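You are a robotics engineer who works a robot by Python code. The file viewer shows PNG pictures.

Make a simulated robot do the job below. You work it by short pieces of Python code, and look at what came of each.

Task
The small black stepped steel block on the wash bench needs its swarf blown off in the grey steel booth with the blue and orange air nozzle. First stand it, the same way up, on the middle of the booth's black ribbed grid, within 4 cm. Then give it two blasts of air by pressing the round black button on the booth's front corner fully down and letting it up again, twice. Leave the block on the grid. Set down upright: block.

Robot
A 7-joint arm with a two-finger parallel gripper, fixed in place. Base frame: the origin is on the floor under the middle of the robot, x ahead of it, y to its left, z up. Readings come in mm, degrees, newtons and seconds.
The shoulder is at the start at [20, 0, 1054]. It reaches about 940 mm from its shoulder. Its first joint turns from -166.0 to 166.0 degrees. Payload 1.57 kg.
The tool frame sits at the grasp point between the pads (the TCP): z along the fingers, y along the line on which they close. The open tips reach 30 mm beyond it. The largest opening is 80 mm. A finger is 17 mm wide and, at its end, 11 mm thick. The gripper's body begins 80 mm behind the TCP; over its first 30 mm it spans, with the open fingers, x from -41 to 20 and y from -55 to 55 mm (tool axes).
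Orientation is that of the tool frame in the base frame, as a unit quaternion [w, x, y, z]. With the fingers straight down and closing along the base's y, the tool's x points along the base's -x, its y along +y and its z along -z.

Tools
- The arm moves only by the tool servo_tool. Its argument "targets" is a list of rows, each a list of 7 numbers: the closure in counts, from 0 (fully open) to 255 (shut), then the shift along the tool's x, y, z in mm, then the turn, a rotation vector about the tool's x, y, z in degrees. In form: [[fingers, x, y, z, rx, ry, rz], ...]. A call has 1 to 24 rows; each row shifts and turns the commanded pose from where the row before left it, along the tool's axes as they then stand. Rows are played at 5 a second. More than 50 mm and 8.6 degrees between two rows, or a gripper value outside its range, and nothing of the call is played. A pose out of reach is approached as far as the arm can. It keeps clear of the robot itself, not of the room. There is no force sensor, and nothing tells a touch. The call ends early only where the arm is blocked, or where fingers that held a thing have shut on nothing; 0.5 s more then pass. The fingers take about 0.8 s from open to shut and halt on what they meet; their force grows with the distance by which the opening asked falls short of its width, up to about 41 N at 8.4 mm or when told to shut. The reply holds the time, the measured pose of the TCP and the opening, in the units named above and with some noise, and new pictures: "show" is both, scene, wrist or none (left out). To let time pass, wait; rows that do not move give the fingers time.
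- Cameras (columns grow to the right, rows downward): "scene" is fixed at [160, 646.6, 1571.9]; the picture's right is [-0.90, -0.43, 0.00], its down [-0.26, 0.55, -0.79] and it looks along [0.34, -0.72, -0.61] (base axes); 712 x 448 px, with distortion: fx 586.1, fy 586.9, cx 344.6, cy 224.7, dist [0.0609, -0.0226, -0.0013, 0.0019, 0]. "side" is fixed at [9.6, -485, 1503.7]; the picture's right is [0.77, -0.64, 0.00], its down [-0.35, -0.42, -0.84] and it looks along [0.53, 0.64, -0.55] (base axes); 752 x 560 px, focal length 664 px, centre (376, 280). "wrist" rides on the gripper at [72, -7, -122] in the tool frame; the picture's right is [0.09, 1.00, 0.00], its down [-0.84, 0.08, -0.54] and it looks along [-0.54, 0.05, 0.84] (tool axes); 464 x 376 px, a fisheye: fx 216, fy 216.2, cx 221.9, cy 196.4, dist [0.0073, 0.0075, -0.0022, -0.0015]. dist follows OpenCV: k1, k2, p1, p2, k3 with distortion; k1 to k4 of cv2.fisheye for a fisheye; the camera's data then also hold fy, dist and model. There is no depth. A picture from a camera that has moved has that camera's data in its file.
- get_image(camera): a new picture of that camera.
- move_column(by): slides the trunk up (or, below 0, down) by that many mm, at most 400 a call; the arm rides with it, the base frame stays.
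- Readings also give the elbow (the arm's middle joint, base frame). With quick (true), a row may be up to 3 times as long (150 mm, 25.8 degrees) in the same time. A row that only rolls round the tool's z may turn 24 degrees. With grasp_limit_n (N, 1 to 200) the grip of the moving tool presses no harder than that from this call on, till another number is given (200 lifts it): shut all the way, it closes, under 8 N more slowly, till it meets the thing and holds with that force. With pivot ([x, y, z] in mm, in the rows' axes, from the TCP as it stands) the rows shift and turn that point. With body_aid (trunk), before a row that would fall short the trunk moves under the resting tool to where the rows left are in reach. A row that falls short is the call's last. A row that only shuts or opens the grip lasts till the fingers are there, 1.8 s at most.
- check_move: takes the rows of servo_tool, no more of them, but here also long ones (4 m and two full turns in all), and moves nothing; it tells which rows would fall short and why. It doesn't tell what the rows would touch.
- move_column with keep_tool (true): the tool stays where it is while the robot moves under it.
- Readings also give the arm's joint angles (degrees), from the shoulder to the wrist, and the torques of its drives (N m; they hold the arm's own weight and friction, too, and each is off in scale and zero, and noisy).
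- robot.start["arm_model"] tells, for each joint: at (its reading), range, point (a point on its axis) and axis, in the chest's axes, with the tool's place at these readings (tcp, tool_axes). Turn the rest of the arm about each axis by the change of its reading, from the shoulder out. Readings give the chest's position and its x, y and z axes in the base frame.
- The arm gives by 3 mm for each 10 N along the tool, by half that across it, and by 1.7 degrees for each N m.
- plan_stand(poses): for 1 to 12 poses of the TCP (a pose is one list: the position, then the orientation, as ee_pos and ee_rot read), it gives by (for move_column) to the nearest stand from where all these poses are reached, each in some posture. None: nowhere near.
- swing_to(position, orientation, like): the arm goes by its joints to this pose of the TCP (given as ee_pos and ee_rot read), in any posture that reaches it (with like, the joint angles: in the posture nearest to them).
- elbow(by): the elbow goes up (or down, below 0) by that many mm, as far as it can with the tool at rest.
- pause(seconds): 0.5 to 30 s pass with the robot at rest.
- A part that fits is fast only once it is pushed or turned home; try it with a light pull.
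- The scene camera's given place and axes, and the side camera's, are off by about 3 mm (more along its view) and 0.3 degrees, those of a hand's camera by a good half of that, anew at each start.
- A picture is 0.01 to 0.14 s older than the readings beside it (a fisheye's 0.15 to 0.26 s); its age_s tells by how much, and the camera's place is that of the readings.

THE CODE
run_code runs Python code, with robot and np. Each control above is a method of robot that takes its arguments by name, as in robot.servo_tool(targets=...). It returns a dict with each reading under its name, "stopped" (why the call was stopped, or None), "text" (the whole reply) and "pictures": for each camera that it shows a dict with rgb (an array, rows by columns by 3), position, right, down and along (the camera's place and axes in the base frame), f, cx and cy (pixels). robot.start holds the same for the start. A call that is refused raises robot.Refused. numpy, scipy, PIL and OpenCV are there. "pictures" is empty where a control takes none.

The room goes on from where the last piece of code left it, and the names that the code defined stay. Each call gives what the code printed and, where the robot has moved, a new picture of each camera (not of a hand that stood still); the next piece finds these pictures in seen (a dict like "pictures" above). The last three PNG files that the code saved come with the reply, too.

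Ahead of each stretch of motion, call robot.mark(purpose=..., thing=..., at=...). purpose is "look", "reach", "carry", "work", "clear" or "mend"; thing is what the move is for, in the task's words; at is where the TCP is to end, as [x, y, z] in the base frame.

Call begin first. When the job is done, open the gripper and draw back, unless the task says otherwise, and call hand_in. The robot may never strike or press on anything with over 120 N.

Request:
begin()

```text
The code runs in /workdir/runs/start0.
time_s: 0.0
ee_pos: [454.3, -175.1, 1201.9]
ee_rot: [0.0, 0.0, 1.0, -0.001]
gripper_width: 79.8
joint angles: [27.3, 13.3, 6.6, 77.6, -1.5, 89.2, -20.8]
joint torques: [-0.6, -12.49, 1.21, -6.96, -0.09, 0.13, 0.07]
elbow: [126.0, -51.7, 1393.1]
trunk travel left (down, up): [-69.0, 46.0]
chest position: [0.5, 0.6, 1053.9]
chest axes: [[1.0, 0.0004, 0.0], [-0.0004, 1.0, 0.0], [0.0, 0.0, 1.0]]
at 0 s; pictures: scene, wrist, side
```

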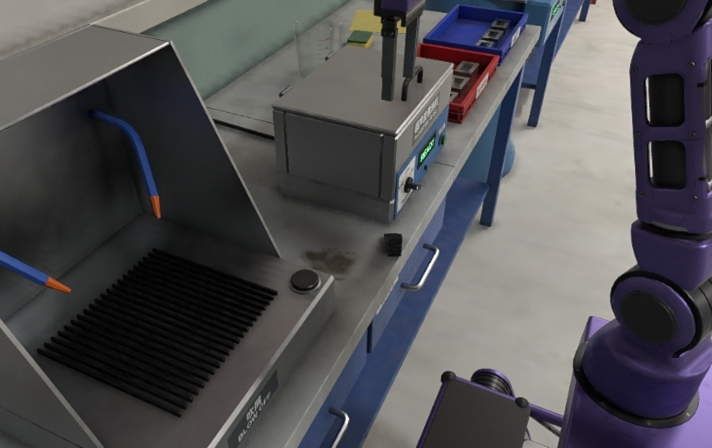

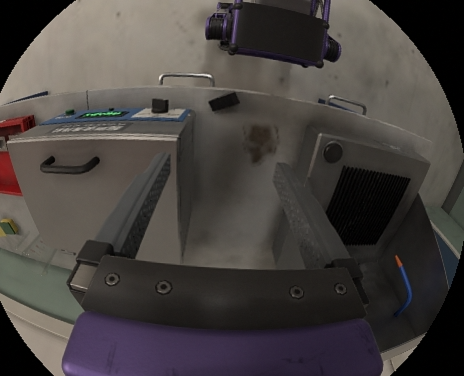

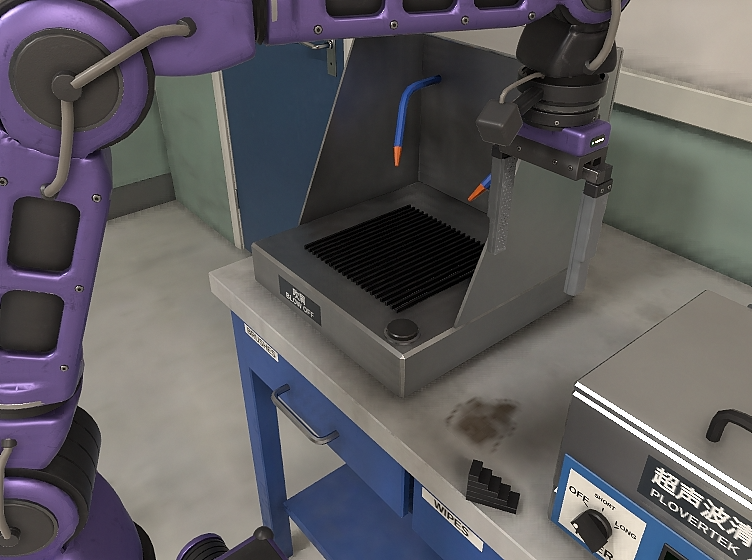

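```python
import cv2, json
from PIL import Image
from scipy.spatial.transform import Rotation as R
S=robot.start
print(S.keys())
for k,v in S.items():
    if k not in('pictures','text'): print(k,v)
for c,p in S['pictures'].items():
    print(c,{k:(v if k!='rgb' else v.shape) for k,v in p.items()})
def crop(p,box,s,name,gamma=1.0):
    im=p['rgb'] if isinstance(p,dict) else p
    x0,y0,x1,y1=box
    a=im[y0:y1,x0:x1].astype(np.float32)/255
    a=(np.clip(a,0,1)**gamma*255).astype(np.uint8)
    a=cv2.resize(a,None,fx=s,fy=s,interpolation=cv2.INTER_CUBIC)
    Image.fromarray(a).save(name)
P0=S['pictures']
crop(P0['side'],(450,445,540,525),10,'a.png',0.55)
crop(P0['scene'],(365,215,425,275),14,'b.png',0.55)
crop(P0['wrist'],(195,75,255,125),14,'c.png',0.55)
```

```text
dict_keys(['stopped', 'text', 'time_s', 'ee_pos', 'ee_rot', 'gripper_width', 'joint angles', 'joint torques', 'elbow', 'trunk travel left (down, up)', 'chest position', 'chest axes', 'pictures', 'arm_model'])
stopped None
time_s 0.0
ee_pos [454.3, -175.1, 1201.9]
ee_rot [0.0, 0.0, 1.0, -0.001]
gripper_width 79.8
joint angles [27.3, 13.3, 6.6, 77.6, -1.5, 89.2, -20.8]
joint torques [-0.6, -12.49, 1.21, -6.96, -0.09, 0.13, 0.07]
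elbow [126.0, -51.7, 1393.1]
trunk travel left (down, up) [-69.0, 46.0]
chest position [0.5, 0.6, 1053.9]
chest axes [[1.0, 0.0004, 0.0], [-0.0004, 1.0, 0.0], [0.0, 0.0, 1.0]]
arm_model {'at': [27.3, 13.3, 6.62, 77.59, -1.52, 89.19, -20.85], 'range': [[-164.0, 164.0], [-84.0, 118.0], [-147.0, 147.0], [2.0, 147.0], [-164.0, 164.0], [-115.0, 115.0], [-172.0, 172.0]], 'point': [[20.0, 0.0, -150.0], [20.0, 0.0, 0.0], [42.1, -11.4, 105.1], [126.4, -50.3, 342.1], [231.2, -91.2, 376.5], [453.6, -175.8, 373.2], [453.6, -175.8, 303.2]], 'axis': [[0.0, 0.0, -1.0], [0.4587, 0.8886, 0.0], [0.2044, -0.1055, 0.9732], [0.3559, 0.9341, 0.0265], [0.9345, -0.3557, -0.014], [0.3557, 0.9346, 0.0], [0.0001, 0.0, -1.0]], 'slides': [False, False, False, False, False, False, False], 'tcp': [453.6, -175.8, 148.2], 'tool_axes': [[-1.0, -0.0002, -0.0001], [-0.0002, 1.0, 0.0], [0.0001, 0.0, -1.0]]}
scene {'position': array([ 160. ,  646.6, 1571.9]), 'right': array([-0.9046, -0.4263,  0.    ]), 'down': array([-0.2601,  0.552 , -0.7923]), 'along': array([ 0.3377, -0.7167, -0.6102]), 'f': 586.1, 'cx': 344.6, 'cy': 224.7, 'fy': 586.9, 'dist': array([ 0.0609, -0.0226, -0.0013,  0.0019,  0.    ]), 'model': 'radial', 'age_s': 0.091, 'rgb': (448, 712, 3)}
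wrist {'position': array([ 382.4, -183.6, 1325.6]), 'right': array([-9.110e-02,  9.959e-01,  6.000e-04]), 'down': array([0.8364, 0.0761, 0.5428]), 'along': array([ 0.5404,  0.05  , -0.8398]), 'f': 216.0, 'cx': 221.9, 'cy': 196.4, 'fy': 216.2, 'dist': array([ 0.0073,  0.0075, -0.0022, -0.0015]), 'model': 'fisheye', 'age_s': 0.217, 'rgb': (376, 464, 3)}
side {'position': array([   9.6, -485. , 1503.7]), 'right': array([ 0.7708, -0.6371,  0.    ]), 'down': array([-0.3499, -0.4233, -0.8357]), 'along': array([ 0.5324,  0.6441, -0.5492]), 'f': 664.2, 'cx': 376.0, 'cy': 280.0, 'age_s': 0.08, 'rgb': (560, 752, 3)}
at 0 s; pictures: a.png, b.png, c.png
```

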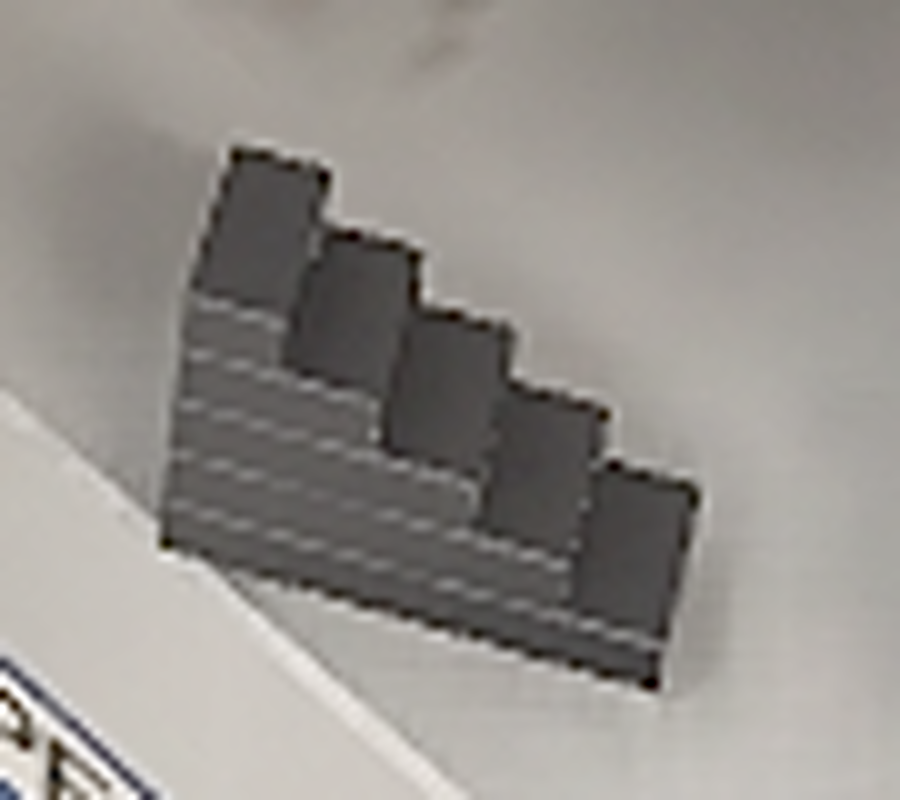

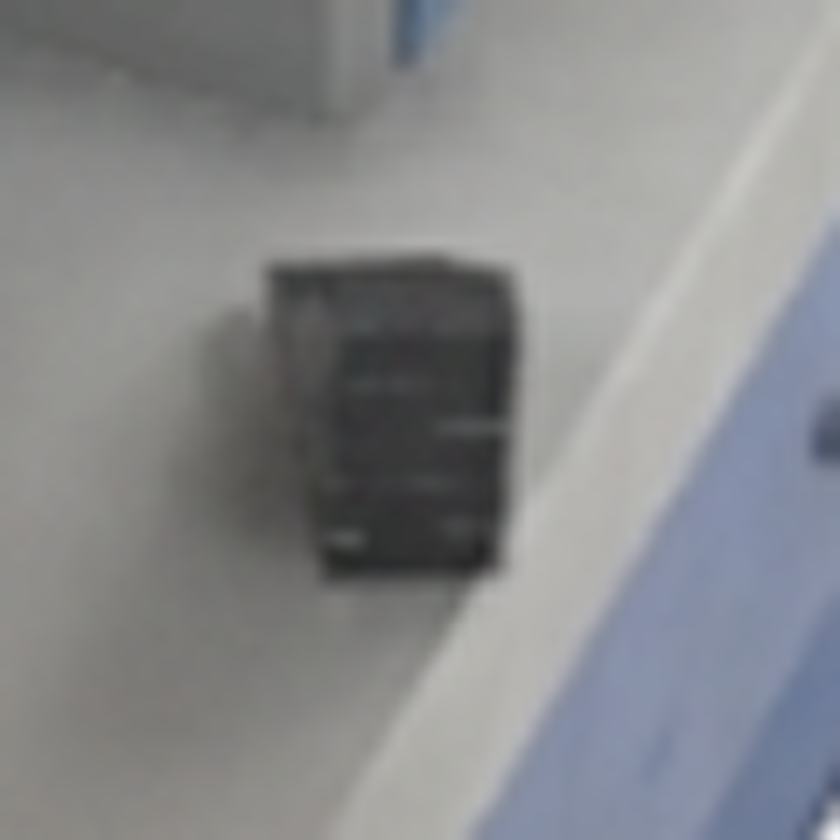

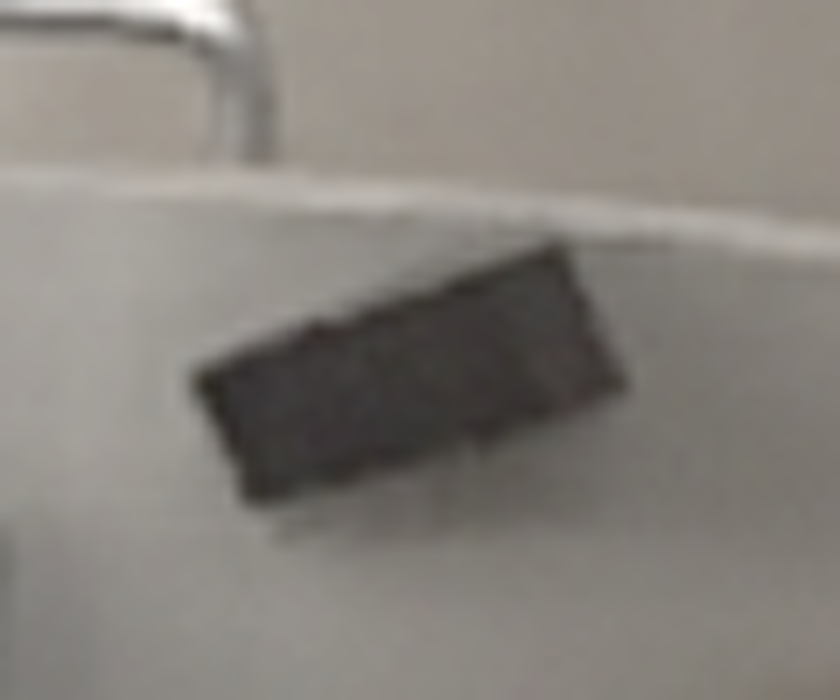

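```python
def avg(cam,n=6):
    ps=[robot.get_image(camera=cam)['pictures'][cam] for _ in range(n)]
    p=dict(ps[-1]); p['rgb']=np.mean([q['rgb'].astype(np.float32) for q in ps],0)
    return p
A={c:avg(c) for c in ('scene','side','wrist')}
crop(A['side'],(240,20,640,420),3,'a.png',0.6)
crop(A['scene'],(0,20,400,448),3,'b.png',0.6)
crop(A['wrist'],(264,100,464,360),4,'c.png',0.6)
def ray(p,uv):
    K=np.array([[p['f'],0,p['cx']],[0,p.get('fy',p['f']),p['cy']],[0,0,1]])
    pt=np.array(uv,float).reshape(1,1,2)
    if p.get('model')=='fisheye': n=cv2.fisheye.undistortPoints(pt,K,np.array(p['dist'],float)).ravel()
    elif 'dist' in p: n=cv2.undistortPoints(pt,K,np.array(p['dist'],float)).ravel()
    else: n=np.array([(uv[0]-p['cx'])/p['f'],(uv[1]-p['cy'])/p['f']])
    d=n[0]*p['right']+n[1]*p['down']+p['along']
    return np.array(p['position'],float),d/np.linalg.norm(d)
def proj(p,X):
    X=np.atleast_2d(np.array(X,float))
    K=np.array([[p['f'],0,p['cx']],[0,p.get('fy',p['f']),p['cy']],[0,0,1]])
    M=np.array([p['right'],p['down'],p['along']])
    c=((X-p['position'])@M.T).reshape(-1,1,3)
    z=np.zeros(3)
    if p.get('model')=='fisheye': return cv2.fisheye.projectPoints(c,z,z,K,np.array(p['dist'],float))[0].reshape(-1,2)
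    return cv2.projectPoints(c,z,z,K,np.array(p.get('dist',np.zeros(5)),float))[0].reshape(-1,2)
def tri(*obs):
    Am=np.zeros((3,3));b=np.zeros(3);rs=[ray(p,uv) for p,uv in obs]
    for o,d in rs:
        M=np.eye(3)-np.outer(d,d);Am+=M;b+=M@o
    X=np.linalg.solve(Am,b)
    return X.round(1),[round(float(np.linalg.norm(np.cross(X-o,d))),1) for o,d in rs]
def onz(p,uv,z):
    o,d=ray(p,uv);return (o+d*(z-o[2])/d[2]).round(1)
def cp(x0,y0,s,u,v): return (x0+(u+.5)/s-.5,y0+(v+.5)/s-.5)
sd=lambda u,v:(A['side'],cp(450,445,10,u,v))
sc=lambda u,v:(A['scene'],cp(365,215,14,u,v))
wr=lambda u,v:(A['wrist'],cp(195,75,14,u,v))
print('bottom front tall',tri(sd(160,545),sc(502,577)))
print('top front tall',tri(sd(192,295),sc(520,330),wr(562,238)))
print('top back tall',tri(sd(232,145),sc(338,335),wr(632,388)))
print('top back low',tri(sd(702,485),sc(265,265),wr(250,510)))
```

```text
bottom front tall (array([ 421.3, -154.9,  853.5]), [0.9, 0.9])
top front tall (array([ 420.3, -155. ,  896.9]), [0.5, 1.7, 2.1])
top back tall (array([ 440.5, -142.9,  897.4]), [0.2, 2.2, 2.2])
top back low (array([ 470.2, -194.7,  862. ]), [0.5, 2.4, 2.7])
at 0 s; pictures: a.png, b.png, c.png
```

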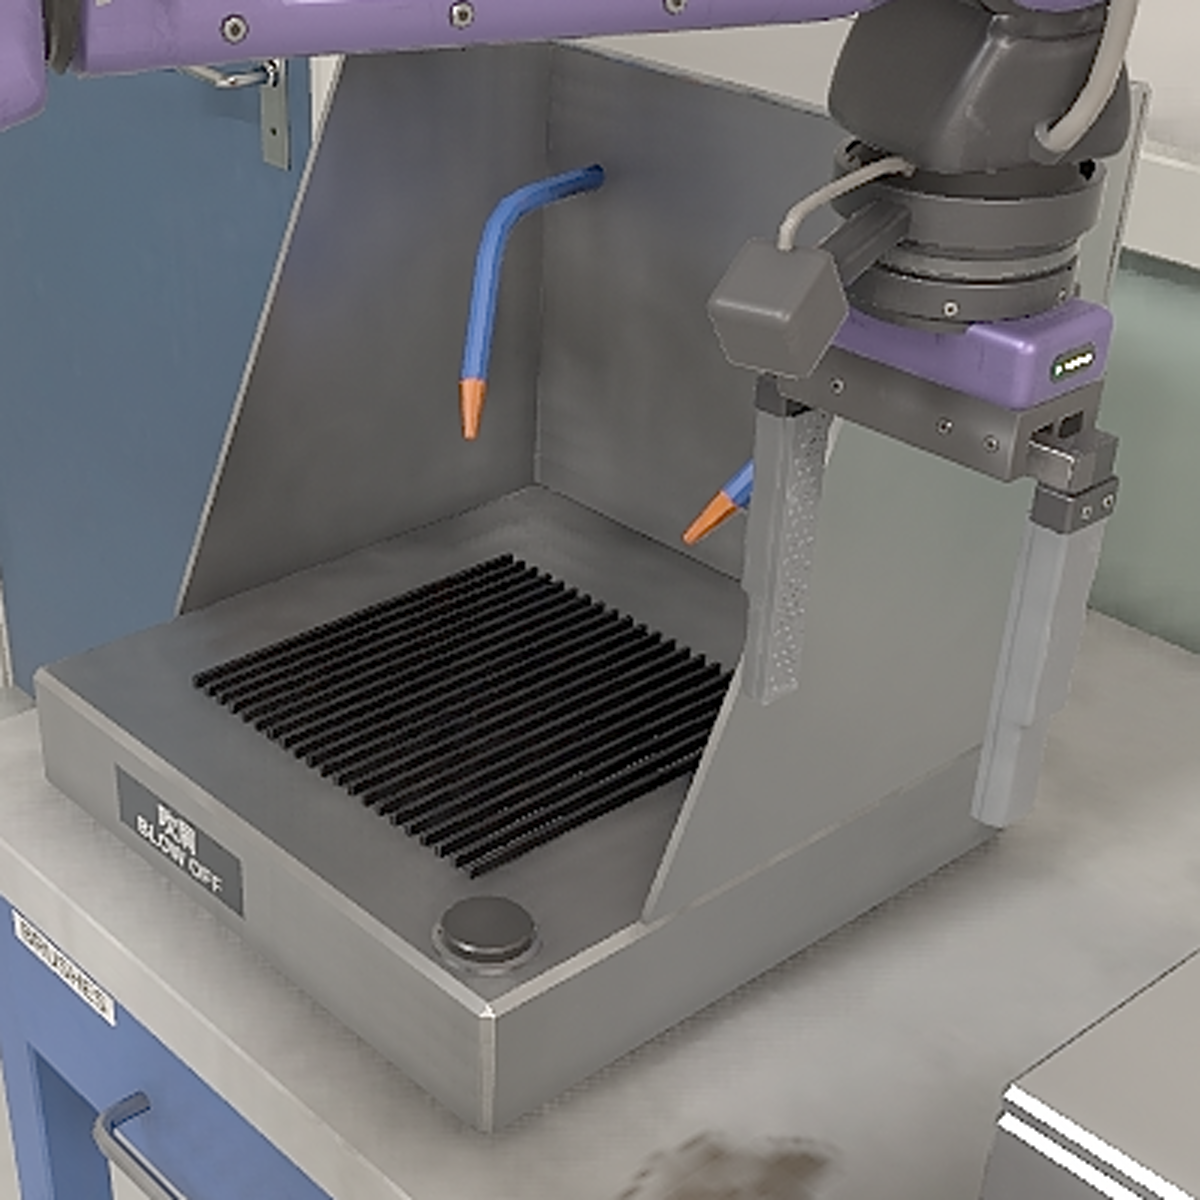

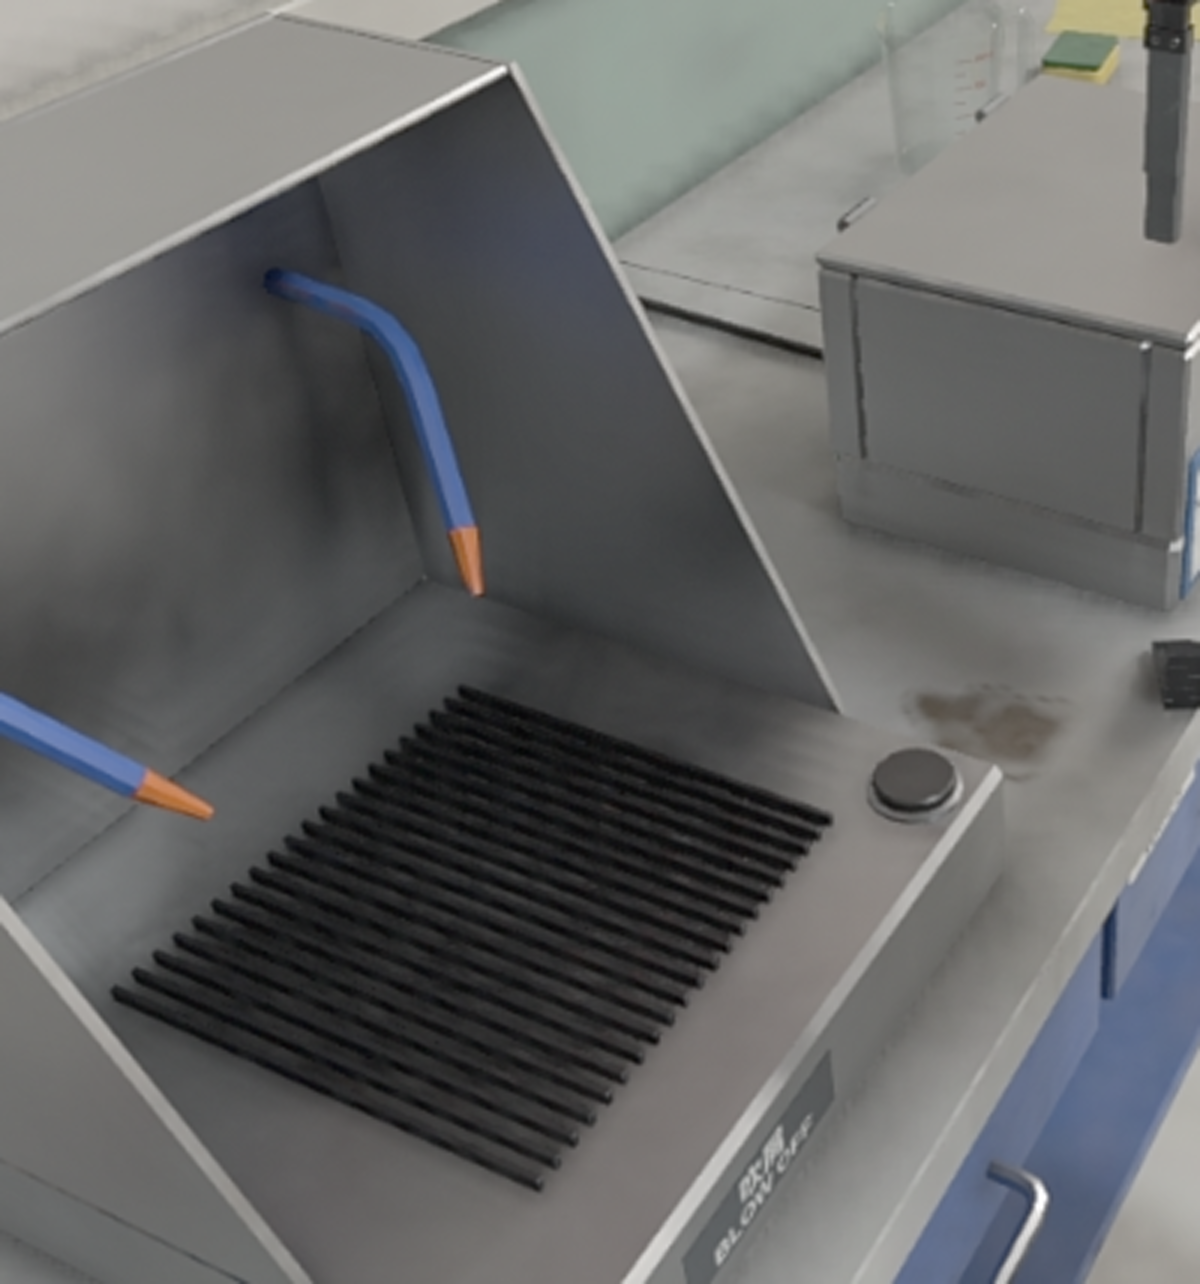

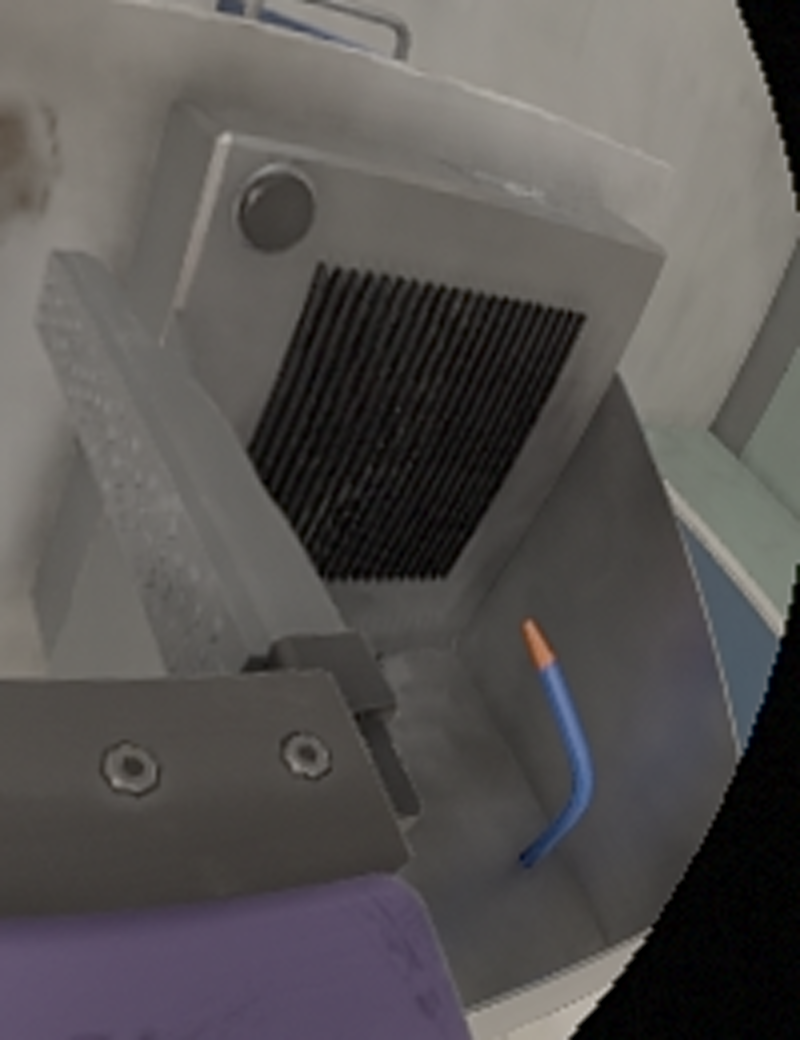

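```python
sd2=lambda u,v:(A['side'],cp(240,20,3,u,v))
sc2=lambda u,v:(A['scene'],cp(0,20,3,u,v))
wr2=lambda u,v:(A['wrist'],cp(264,100,4,u,v))
pts={
'grid FR':[sd2(473,871),sc2(831,818),wr2(322,264)],
'grid FL':[sd2(195,681),sc2(541,1183),wr2(585,316)],
'grid BL':[sd2(509,555),sc2(114,990),wr2(445,578)],
'button':[sd2(487,923),sc2(914,776),wr2(278,212)],
'corner FR top':[sd2(487,1013),sc2(997,769),wr2(224,136)],
'wall R foot':[sd2(648,920),sc2(841,714)],
'noz L tip':[sd2(470,437),sc2(212,814),wr2(528,621)],
'noz R tip':[sd2(687,541),sc2(479,595)],
'noz L base':[sd2(600,176),wr2(524,862)],
'noz L bend':[sd2(505,213),wr2(583,790)],
'corner FL top':[sd2(38,675),wr2(665,255)],
'wall L foot':[sd2(180,612),wr2(618,372)],
'back L floor':[sd2(538,483),wr2(455,648)],
'roof back R':[sd2(1143,85),sc2(275,12)],
'cleaner corner':[sd2(1010,1090),sc2(1190,338)],
}
for k,v in pts.items(): print(k,tri(*v), tri(*v[:2]) if len(v)>2 else '')
crop(A['side'],(370,305,430,365),14,'a.png',0.7)
crop(A['scene'],(280,255,340,305),14,'b.png',0.7)
crop(A['side'],(0,0,752,560),2,'c.png',0.8)
```

```text
grid FR (array([531.7,  99.6, 936.3]), [1.1, 1.9, 2.8]) (array([533.5,  99.7, 936.2]), [0.3, 0.3])
grid FL (array([531.2, 337. , 937.2]), [1.8, 1.0, 2.1]) (array([532.9, 336.6, 935.8]), [0.2, 0.2])
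grid BL (array([768.7, 337.5, 939.2]), [1.6, 1.9, 2.5]) (array([770.8, 337. , 938.4]), [0.9, 0.9])
button (array([505. ,  58.5, 941.6]), [0.8, 2.1, 2.8]) (array([506.6,  58.9, 941.8]), [0.5, 0.5])
corner FR top (array([473.9,  22.4, 928.3]), [0.2, 2.6, 2.7]) (array([475.6,  22.7, 928.2]), [1.1, 1.1])
wall R foot (array([574.2,  21.5, 931.6]), [0.6, 0.6]) 
noz L tip (array([ 704.2,  303.9, 1047.5]), [2.0, 1.2, 2.4]) (array([ 706.3,  303.2, 1046.5]), [0.5, 0.5])
noz R tip (array([ 705.4,  133. , 1046.8]), [0.5, 0.5]) 
noz L base (array([ 825.5,  329.6, 1165.6]), [0.2, 0.2]) 
noz L bend (array([ 754.2,  332.2, 1156.5]), [1.1, 1.1]) 
corner FL top (array([473. , 409. , 931.1]), [1.7, 1.7]) 
wall L foot (array([562.5, 395.3, 946. ]), [1.1, 1.1]) 
back L floor (array([823.2, 371.1, 962.6]), [3.5, 3.5]) 
roof back R (array([ 863. ,   21.1, 1272. ]), [2.2, 2.2]) 
cleaner corner (array([ 472.5, -233.8, 1062.6]), [0.8, 0.8])
at 0 s; pictures: a.png, b.png, c.png
```

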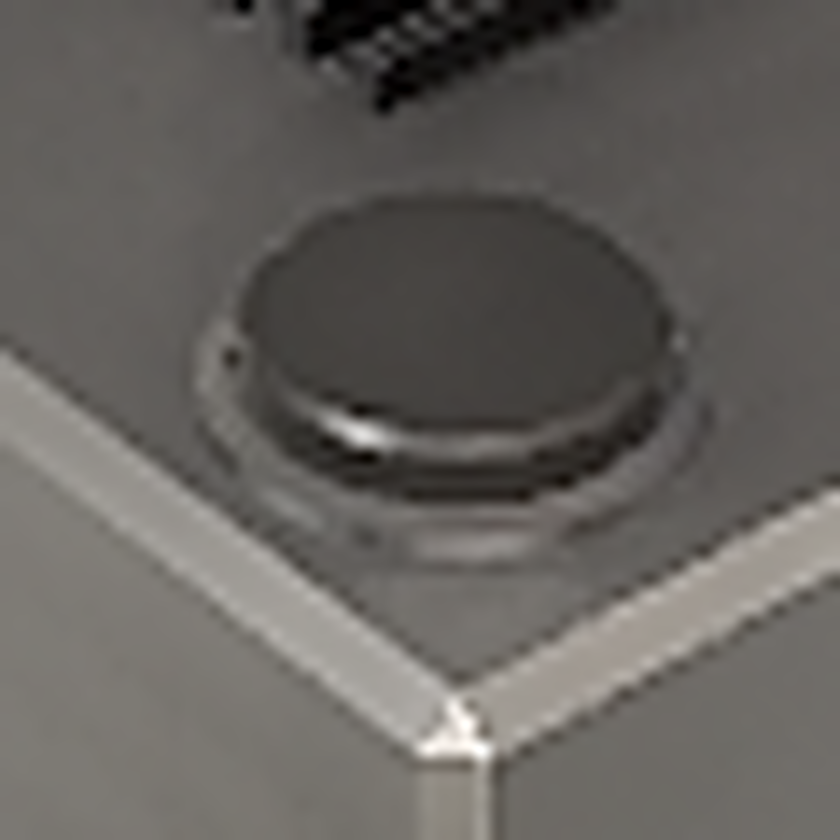

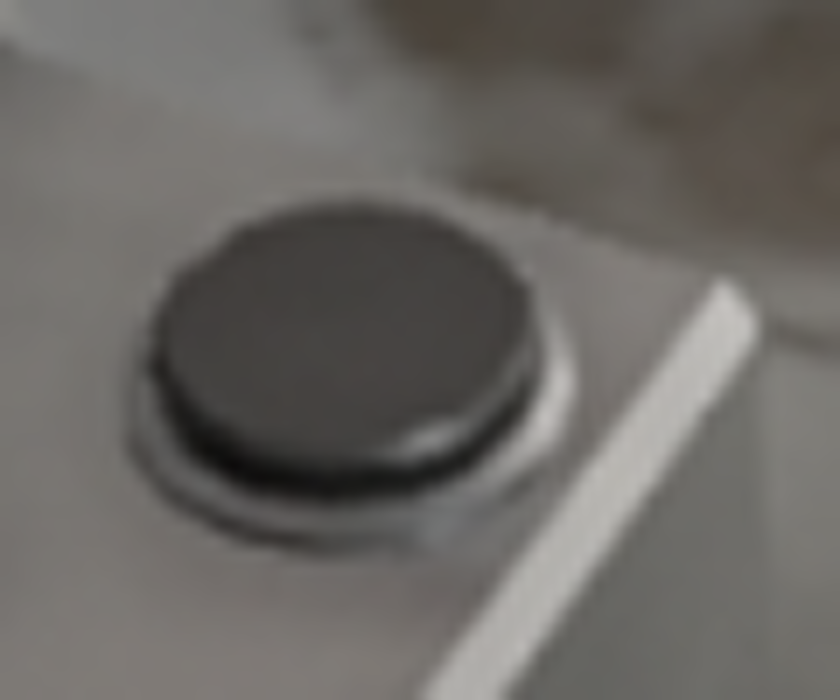

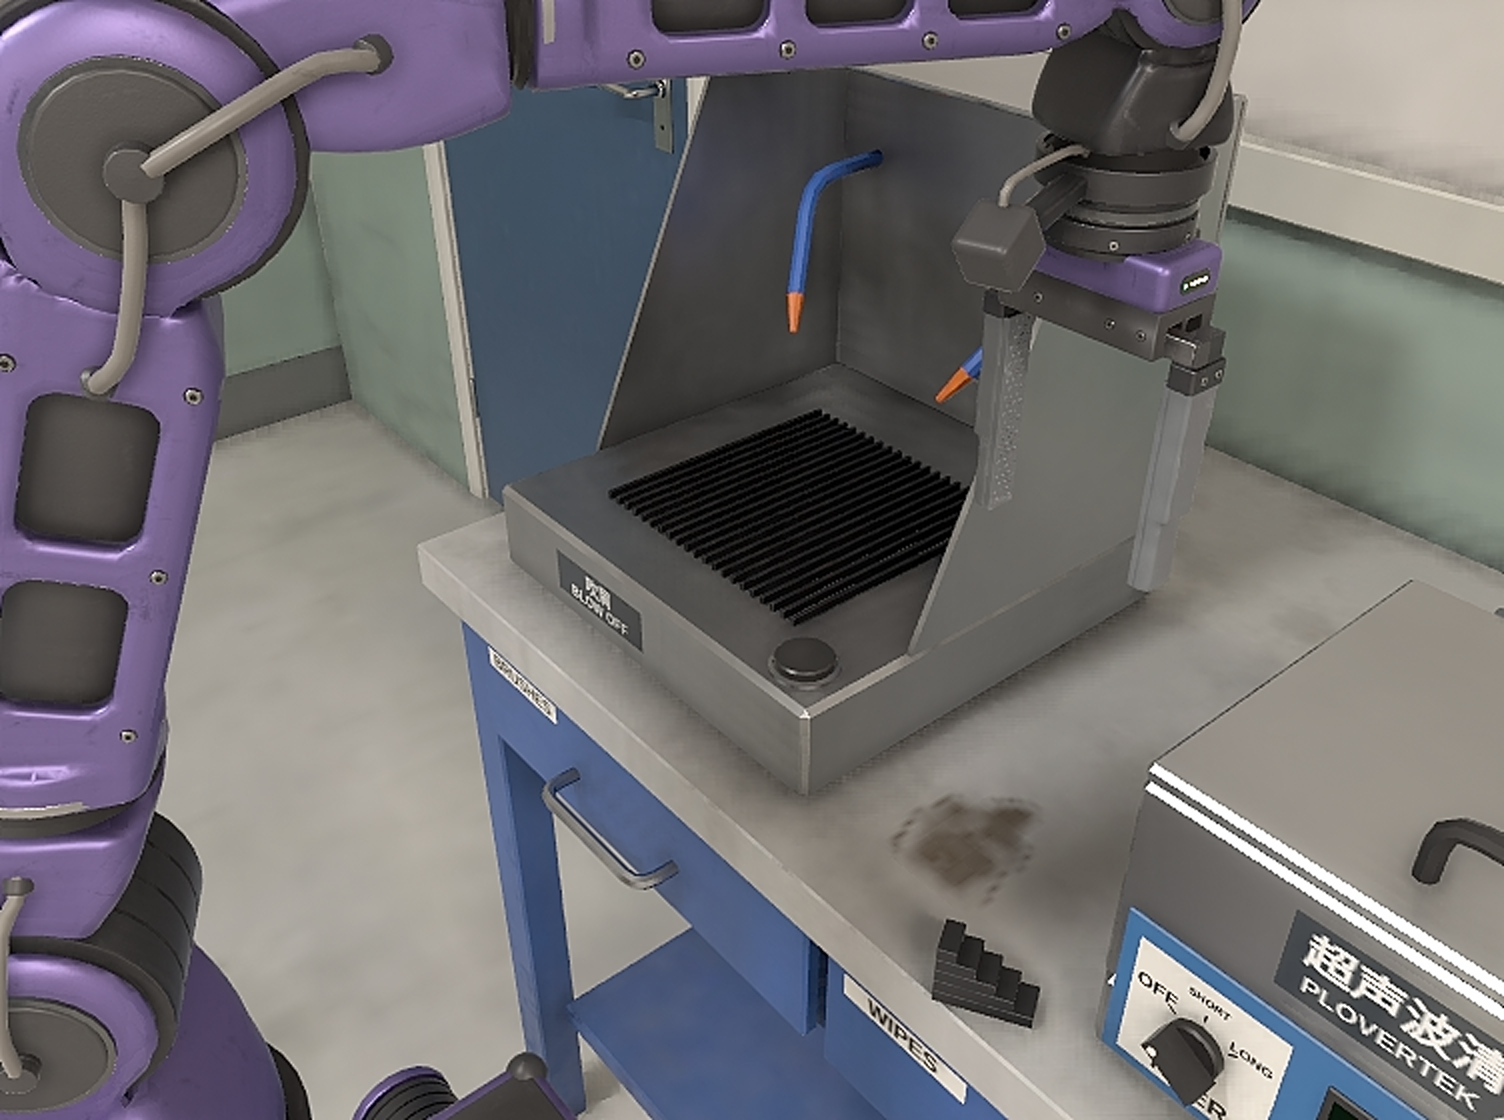

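```python
o,d=ray(*sc2(510,66)); print('roof front',o+d*(21-o[1])/d[1])
print('knob',tri((A['side'],(590,533)),(A['scene'],(414,186))))
print('button',tri((A['side'],cp(370,305,14,455,312)),(A['scene'],cp(280,255,14,345,330))))
print('ring',tri((A['side'],cp(370,305,14,455,392)),(A['scene'],cp(280,255,14,352,385))))
from scipy.optimize import least_squares
def bp(q,l,w,h):
    x,y,z,a,L,W,H=q; u=np.array([np.cos(a),np.sin(a),0]); v=np.array([-np.sin(a),np.cos(a),0])
    return np.array([x,y,z])+u*l*L+v*w*W+np.array([0,0,h*H])
obs=[(sd(160,545),(0,-.5,0)),(sd(192,295),(0,-.5,1)),(sd(232,147),(0,.5,1)),(sd(330,168),(.2,.5,1)),(sd(420,247),(.4,.5,.8)),(sd(515,327),(.6,.5,.6)),(sd(610,405),(.8,.5,.4)),(sd(701,485),(1,.5,.2)),(sd(660,690),(1,-.5,0)),(sd(668,645),(1,-.5,.2)),
(sc(502,577),(0,-.5,0)),(sc(322,582),(0,.5,0)),(sc(520,330),(0,-.5,1)),(sc(338,335),(0,.5,1)),(sc(265,265),(1,.5,.2))]
f=lambda q:np.concatenate([proj(o[0],bp(q,*m))[0]-np.array(o[1]) for o,m in obs])
r=least_squares(f,[430,-149,853,-1.05,60,24,44]); Q=r.x; print(Q.round(1),np.degrees(Q[3]),np.abs(r.fun).max())
def quat(Rm):
    q=R.from_matrix(Rm).as_quat(); return [q[3],q[0],q[1],q[2]]
def rot(q): return R.from_quat([q[1],q[2],q[3],q[0]]).as_matrix()
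def down(ydeg):
    a=np.radians(ydeg); y=np.array([np.cos(a),np.sin(a),0]); z=np.array([0,0,-1.]); return np.array([np.cross(y,z),y,z]).T
G=bp(Q,20/Q[4],0,0); print('grasp',G)
RG=down(np.degrees(Q[3])+90)
print(robot.plan_stand(poses=[[*G[:2],889,*quat(RG)],[652,218,970,*quat(RG)],[506,59,960,*quat(RG)]])['text'])
```

```text
roof front [ 723.6719402    21.         1271.17758705]
knob (array([ 450.1, -296.8,  915.7]), [1.3, 1.3])
button (array([506.8,  59.1, 942.4]), [0.5, 0.5])
ring (array([506.6,  58.3, 933.1]), [0.7, 0.7])
[ 431.2 -148.5  853.2   -1.    59.1   24.    43.5] -60.02111017431031 0.9729415867220155
grasp [ 441.23229297 -165.8278797   853.15883634]
by: None
at 0 s; pictures: scene, wrist, side
```

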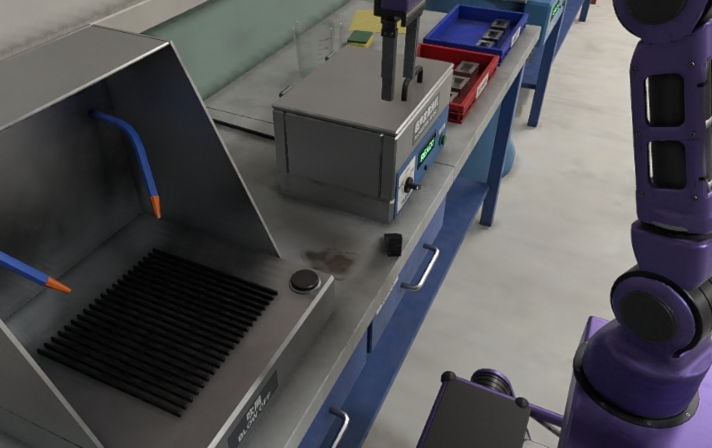

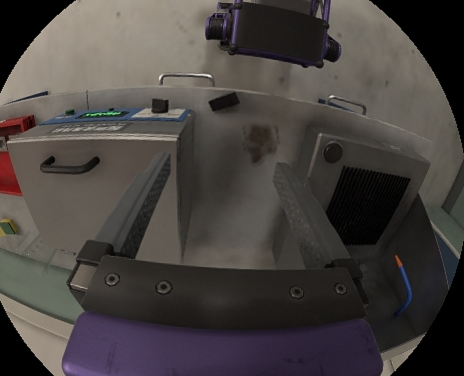

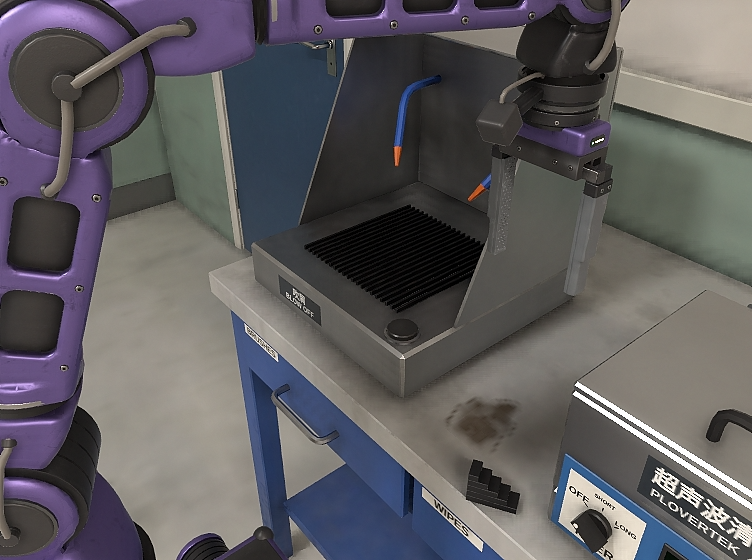

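```python
for p in ([*G[:2],889],[652,218,970],[652,218,1000],[506,59,960]):
    print(p,robot.plan_stand(poses=[[*map(float,p),*map(float,quat(RG))]])['text'])
def rows_from(p0,R0,wps):
    rows=[];p=np.array(p0,float);Rm=R0
    for g,pp,RR in wps:
        pp=np.array(pp,float)
        rows.append([float(g),*map(float,Rm.T@(pp-p)),*map(float,R.from_matrix(Rm.T@RR).as_rotvec(degrees=True))])
        p=pp;Rm=RR
    return rows
p0=np.array(S['ee_pos']);R0=rot(S['ee_rot'])
print(robot.check_move(targets=rows_from(p0,R0,[(90,[441,-166,960],RG),(90,[441,-166,889],RG),(90,[441,-166,1010],RG),(90,[500,150,1010],RG),(90,[600,218,1000],RG),(90,[652,218,1000],RG),(90,[652,218,970],RG)]))['text'])
```

```text
[np.float64(441.2322929665997), np.float64(-165.8278797005231), 889] by: 0.0
[652, 218, 970] by: None
[652, 218, 1000] by: None
[506, 59, 960] by: 0.0
every row is in reach
at 0 s; pictures: scene, wrist, side
```

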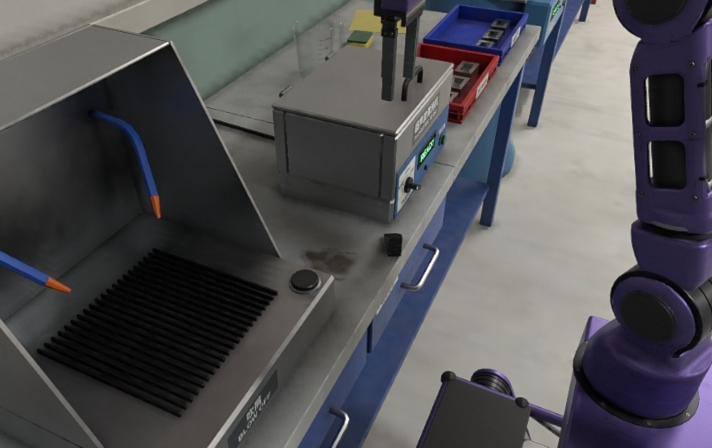

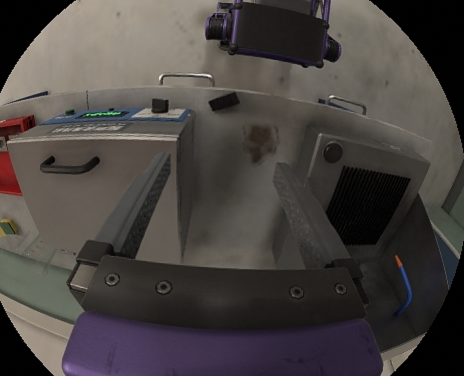

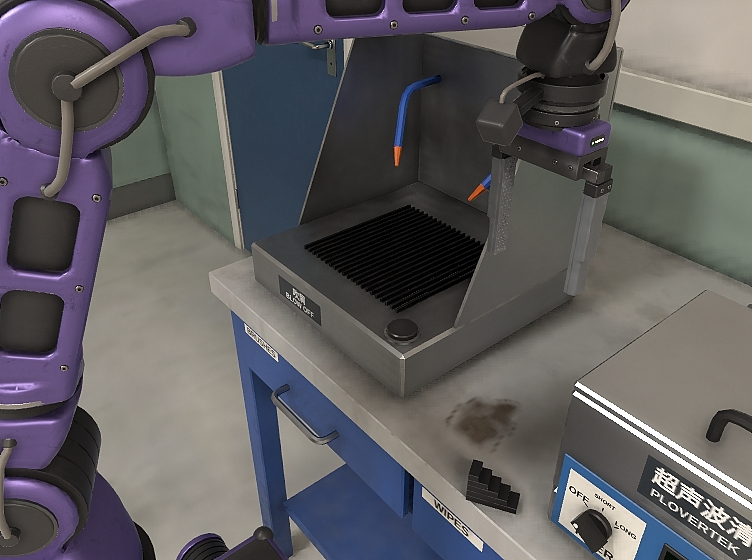

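```python
from scipy.spatial.transform import Slerp
def ease(n):
    t=np.arange(1,n+1)/n; return t*t*(3-2*t)
sl=Slerp([0,1],R.from_matrix([R0,RG]))
p1=np.array([440,-165,950.])
n=12
wps=[(90*s,p0+(p1-p0)*np.array([min(1,2*s),min(1,2*s),s]),sl(r_).as_matrix()) for s,r_ in zip(ease(n),[.06,.17,.3,.44,.58,.71,.83,.92,.98,1,1,1])]
robot.mark(purpose='reach',thing='block',at=[440,-165,889])
r=robot.servo_tool(targets=rows_from(p0,R0,wps),show='none'); print(r['text'])
def overlay(p,Q,box,s,name,gamma=.6,extra=None):
    x0,y0,x1,y1=box
    a=(np.clip(p['rgb'][y0:y1,x0:x1]/255.,0,1)**gamma*255).astype(np.uint8)
    a=cv2.resize(a,None,fx=s,fy=s,interpolation=cv2.INTER_CUBIC)
    T=lambda X:tuple(np.round((proj(p,X)[0]-[x0,y0]+.5)*s-.5).astype(int).tolist())
    for i in range(5):
        h=1-i/5; c=[bp(Q,i/5,-.5,h),bp(Q,i/5,.5,h),bp(Q,(i+1)/5,.5,h),bp(Q,(i+1)/5,-.5,h)]
        for k in range(4): cv2.line(a,T(c[k]),T(c[(k+1)%4]),(0,255,0),1)
    c=[bp(Q,0,-.5,0),bp(Q,0,.5,0),bp(Q,1,.5,0),bp(Q,1,-.5,0)]
    for k in range(4): cv2.line(a,T(c[k]),T(c[(k+1)%4]),(255,0,0),1)
    for X in (extra or []): cv2.circle(a,T(X),4,(255,255,0),1)
    Image.fromarray(a).save(name)
W1=avg('wrist',4)
overlay(W1,Q,(150,90,310,230),6,'a.png')
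```

```text
time_s: 2.8
ee_pos: [438.2, -163.6, 949.3]
ee_rot: [-0.001, 0.499, 0.866, 0.0]
gripper_width: 53.3
joint angles: [20.7, 20.9, -1.1, 110.1, 0.6, 49.1, 37.8]
joint torques: [-0.91, -13.57, 1.4, -5.74, -0.14, 0.03, 0.06]
elbow: [171.1, -58.6, 1375.6]
joints allow a turn about the tool's z of: [180.0, -260.0]
trunk travel left (down, up): [-69.0, 46.0]
chest position: [0.5, 0.6, 1053.9]
chest axes: [[1.0, 0.0, 0.0], [0.0, 1.0, 0.0], [0.0, 0.0, 1.0]]
at 3 s; pictures: scene, wrist, side, a.png
```

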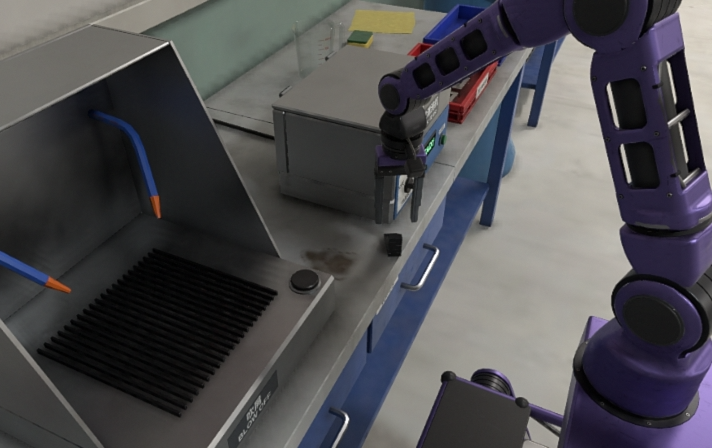

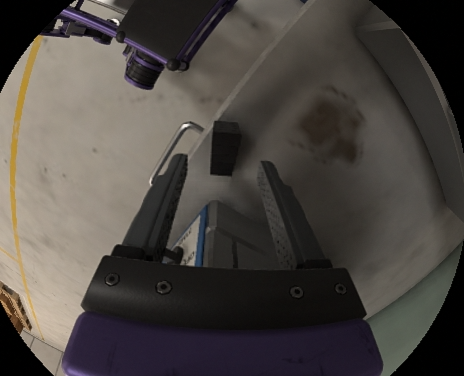

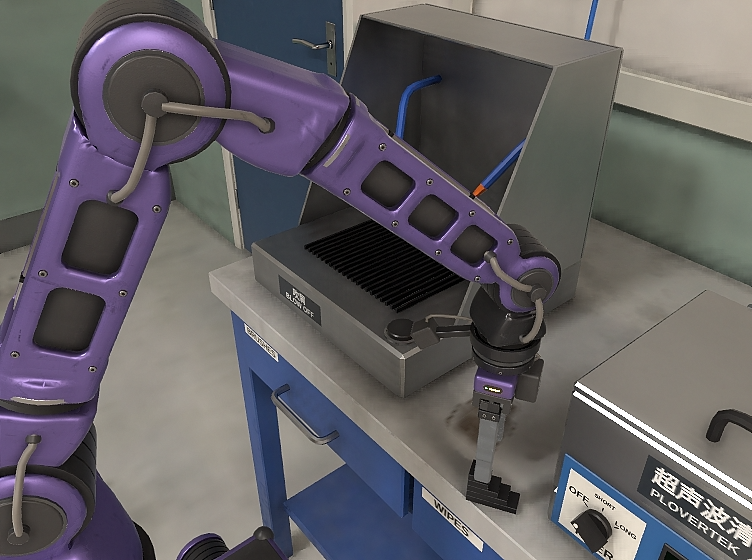

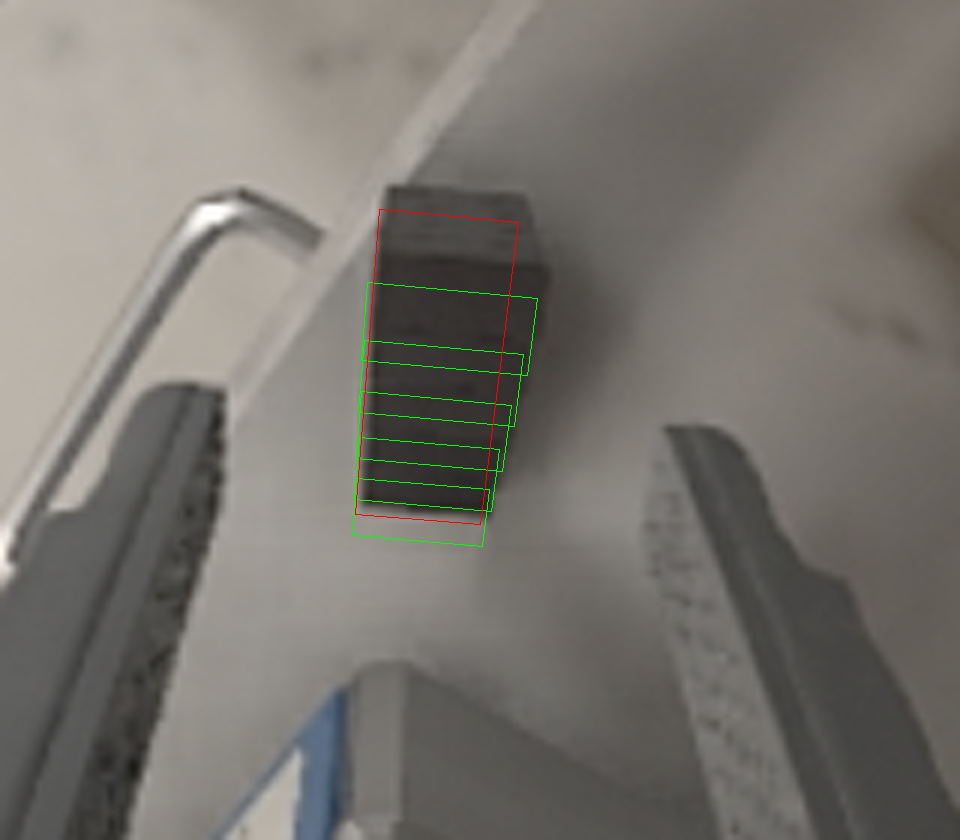

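```python
w1=lambda u,v:(W1,cp(150,90,6,u,v))
obs2=[(w1(386,184),(0,-.5,0)),(w1(527,194),(0,.5,0)),(w1(374,252),(0,-.5,1)),(w1(549,266),(0,.5,1)),(w1(359,508),(1,-.5,.2)),(w1(491,518),(1,.5,.2))]
f2=lambda q:np.concatenate([proj(o[0],bp([q[0],q[1],Q[2],q[2],*Q[4:]],*m))[0]-np.array(o[1]) for o,m in obs2])
r2=least_squares(f2,[Q[0],Q[1],Q[3]]);print(r2.x,np.degrees(r2.x[2]),r2.fun.round(1))
Q2=np.array([r2.x[0],r2.x[1],Q[2],r2.x[2],*Q[4:]]); print(bp(Q2,20/Q[4],0,0))
B={c:avg(c,4) for c in('scene','side')}
st=robot.get_image(camera='side'); print(st['text'])
pe=np.array(r['ee_pos']);Re=rot(r['ee_rot']);w=r['gripper_width']/2
tips=[pe+Re@np.array([sx*8.5,sy*(w+t),30]) for sx in(-1,1) for sy in(-1,1) for t in(0,11)]
overlay(B['side'],Q,(450,420,540,525),9,'a.png',extra=tips)
overlay(B['scene'],Q,(360,185,440,265),11,'b.png',extra=tips)
print('roof front R',tri((B['side'],(554,67)),sc2(510,66)))
```

```text
[ 429.43309204 -143.77775985   -1.04319883] -59.77088995505221 [-0.  -0.4 -0.1  0.1  0.3 -0.5 -0.2 -0.3  0.1  0.7 -0.   0.8]
[ 439.50227185 -161.05814231  853.15883634]
taken
roof front R (array([ 721. ,   23.4, 1270.6]), [1.8, 1.8])
at 3 s; pictures: a.png, b.png
```

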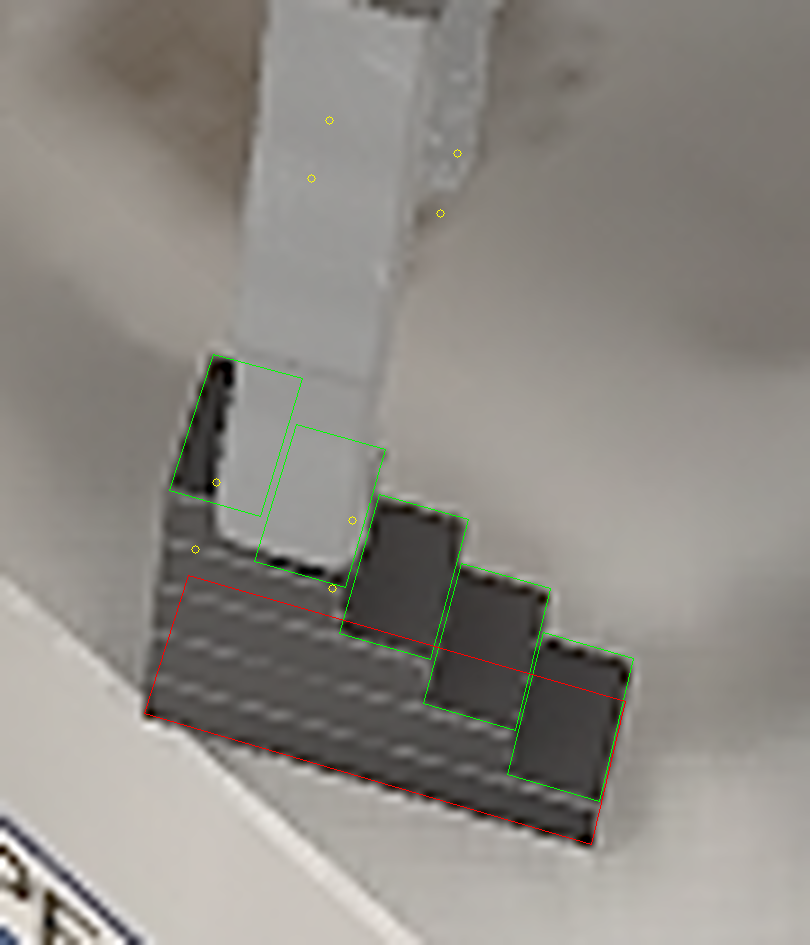

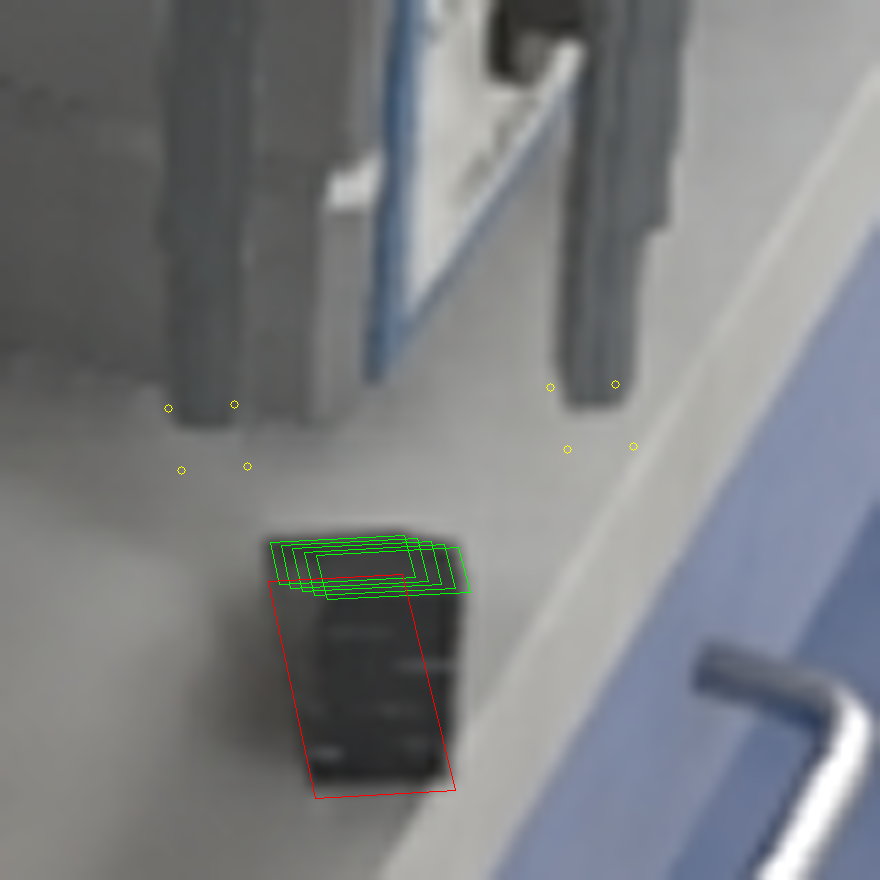

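```python
def cur(r): return np.array(r['ee_pos'],float),rot(r['ee_rot'])
p,Rm=cur(r)
p2=np.array([439.0,-162.8,887.])
wps=[(90,p+(p2-p)*s,RG) for s in (.25,.6,.88,1)]+[(90,p2,RG),(255,p2,RG)]
robot.mark(purpose='reach',thing='block',at=p2.tolist())
r=robot.servo_tool(targets=rows_from(p,RG,wps),show='none'); print(r['text'])
rg=r
C={c:avg(c,4) for c in('scene','side','wrist')}
overlay(C['side'],Q,(440,420,540,530),8,'a.png')
overlay(C['scene'],Q,(360,195,440,275),10,'b.png')
```

```text
time_s: 4.8
ee_pos: [437.9, -165.4, 888.2]
ee_rot: [-0.002, 0.499, 0.867, 0.001]
gripper_width: 25.0
joint angles: [20.6, 27.3, -1.2, 112.6, 1.0, 40.3, 37.3]
joint torques: [-0.25, -13.86, 1.09, -5.35, -0.1, 0.22, 0.03]
elbow: [207.3, -69.9, 1354.7]
joints allow a turn about the tool's z of: [180.0, -260.0]
trunk travel left (down, up): [-69.0, 46.0]
chest position: [0.5, 0.6, 1053.9]
chest axes: [[1.0, 0.0, 0.0], [0.0, 1.0, 0.0], [0.0, 0.0, 1.0]]
at 5 s; pictures: scene, wrist, side, a.png, b.png
```

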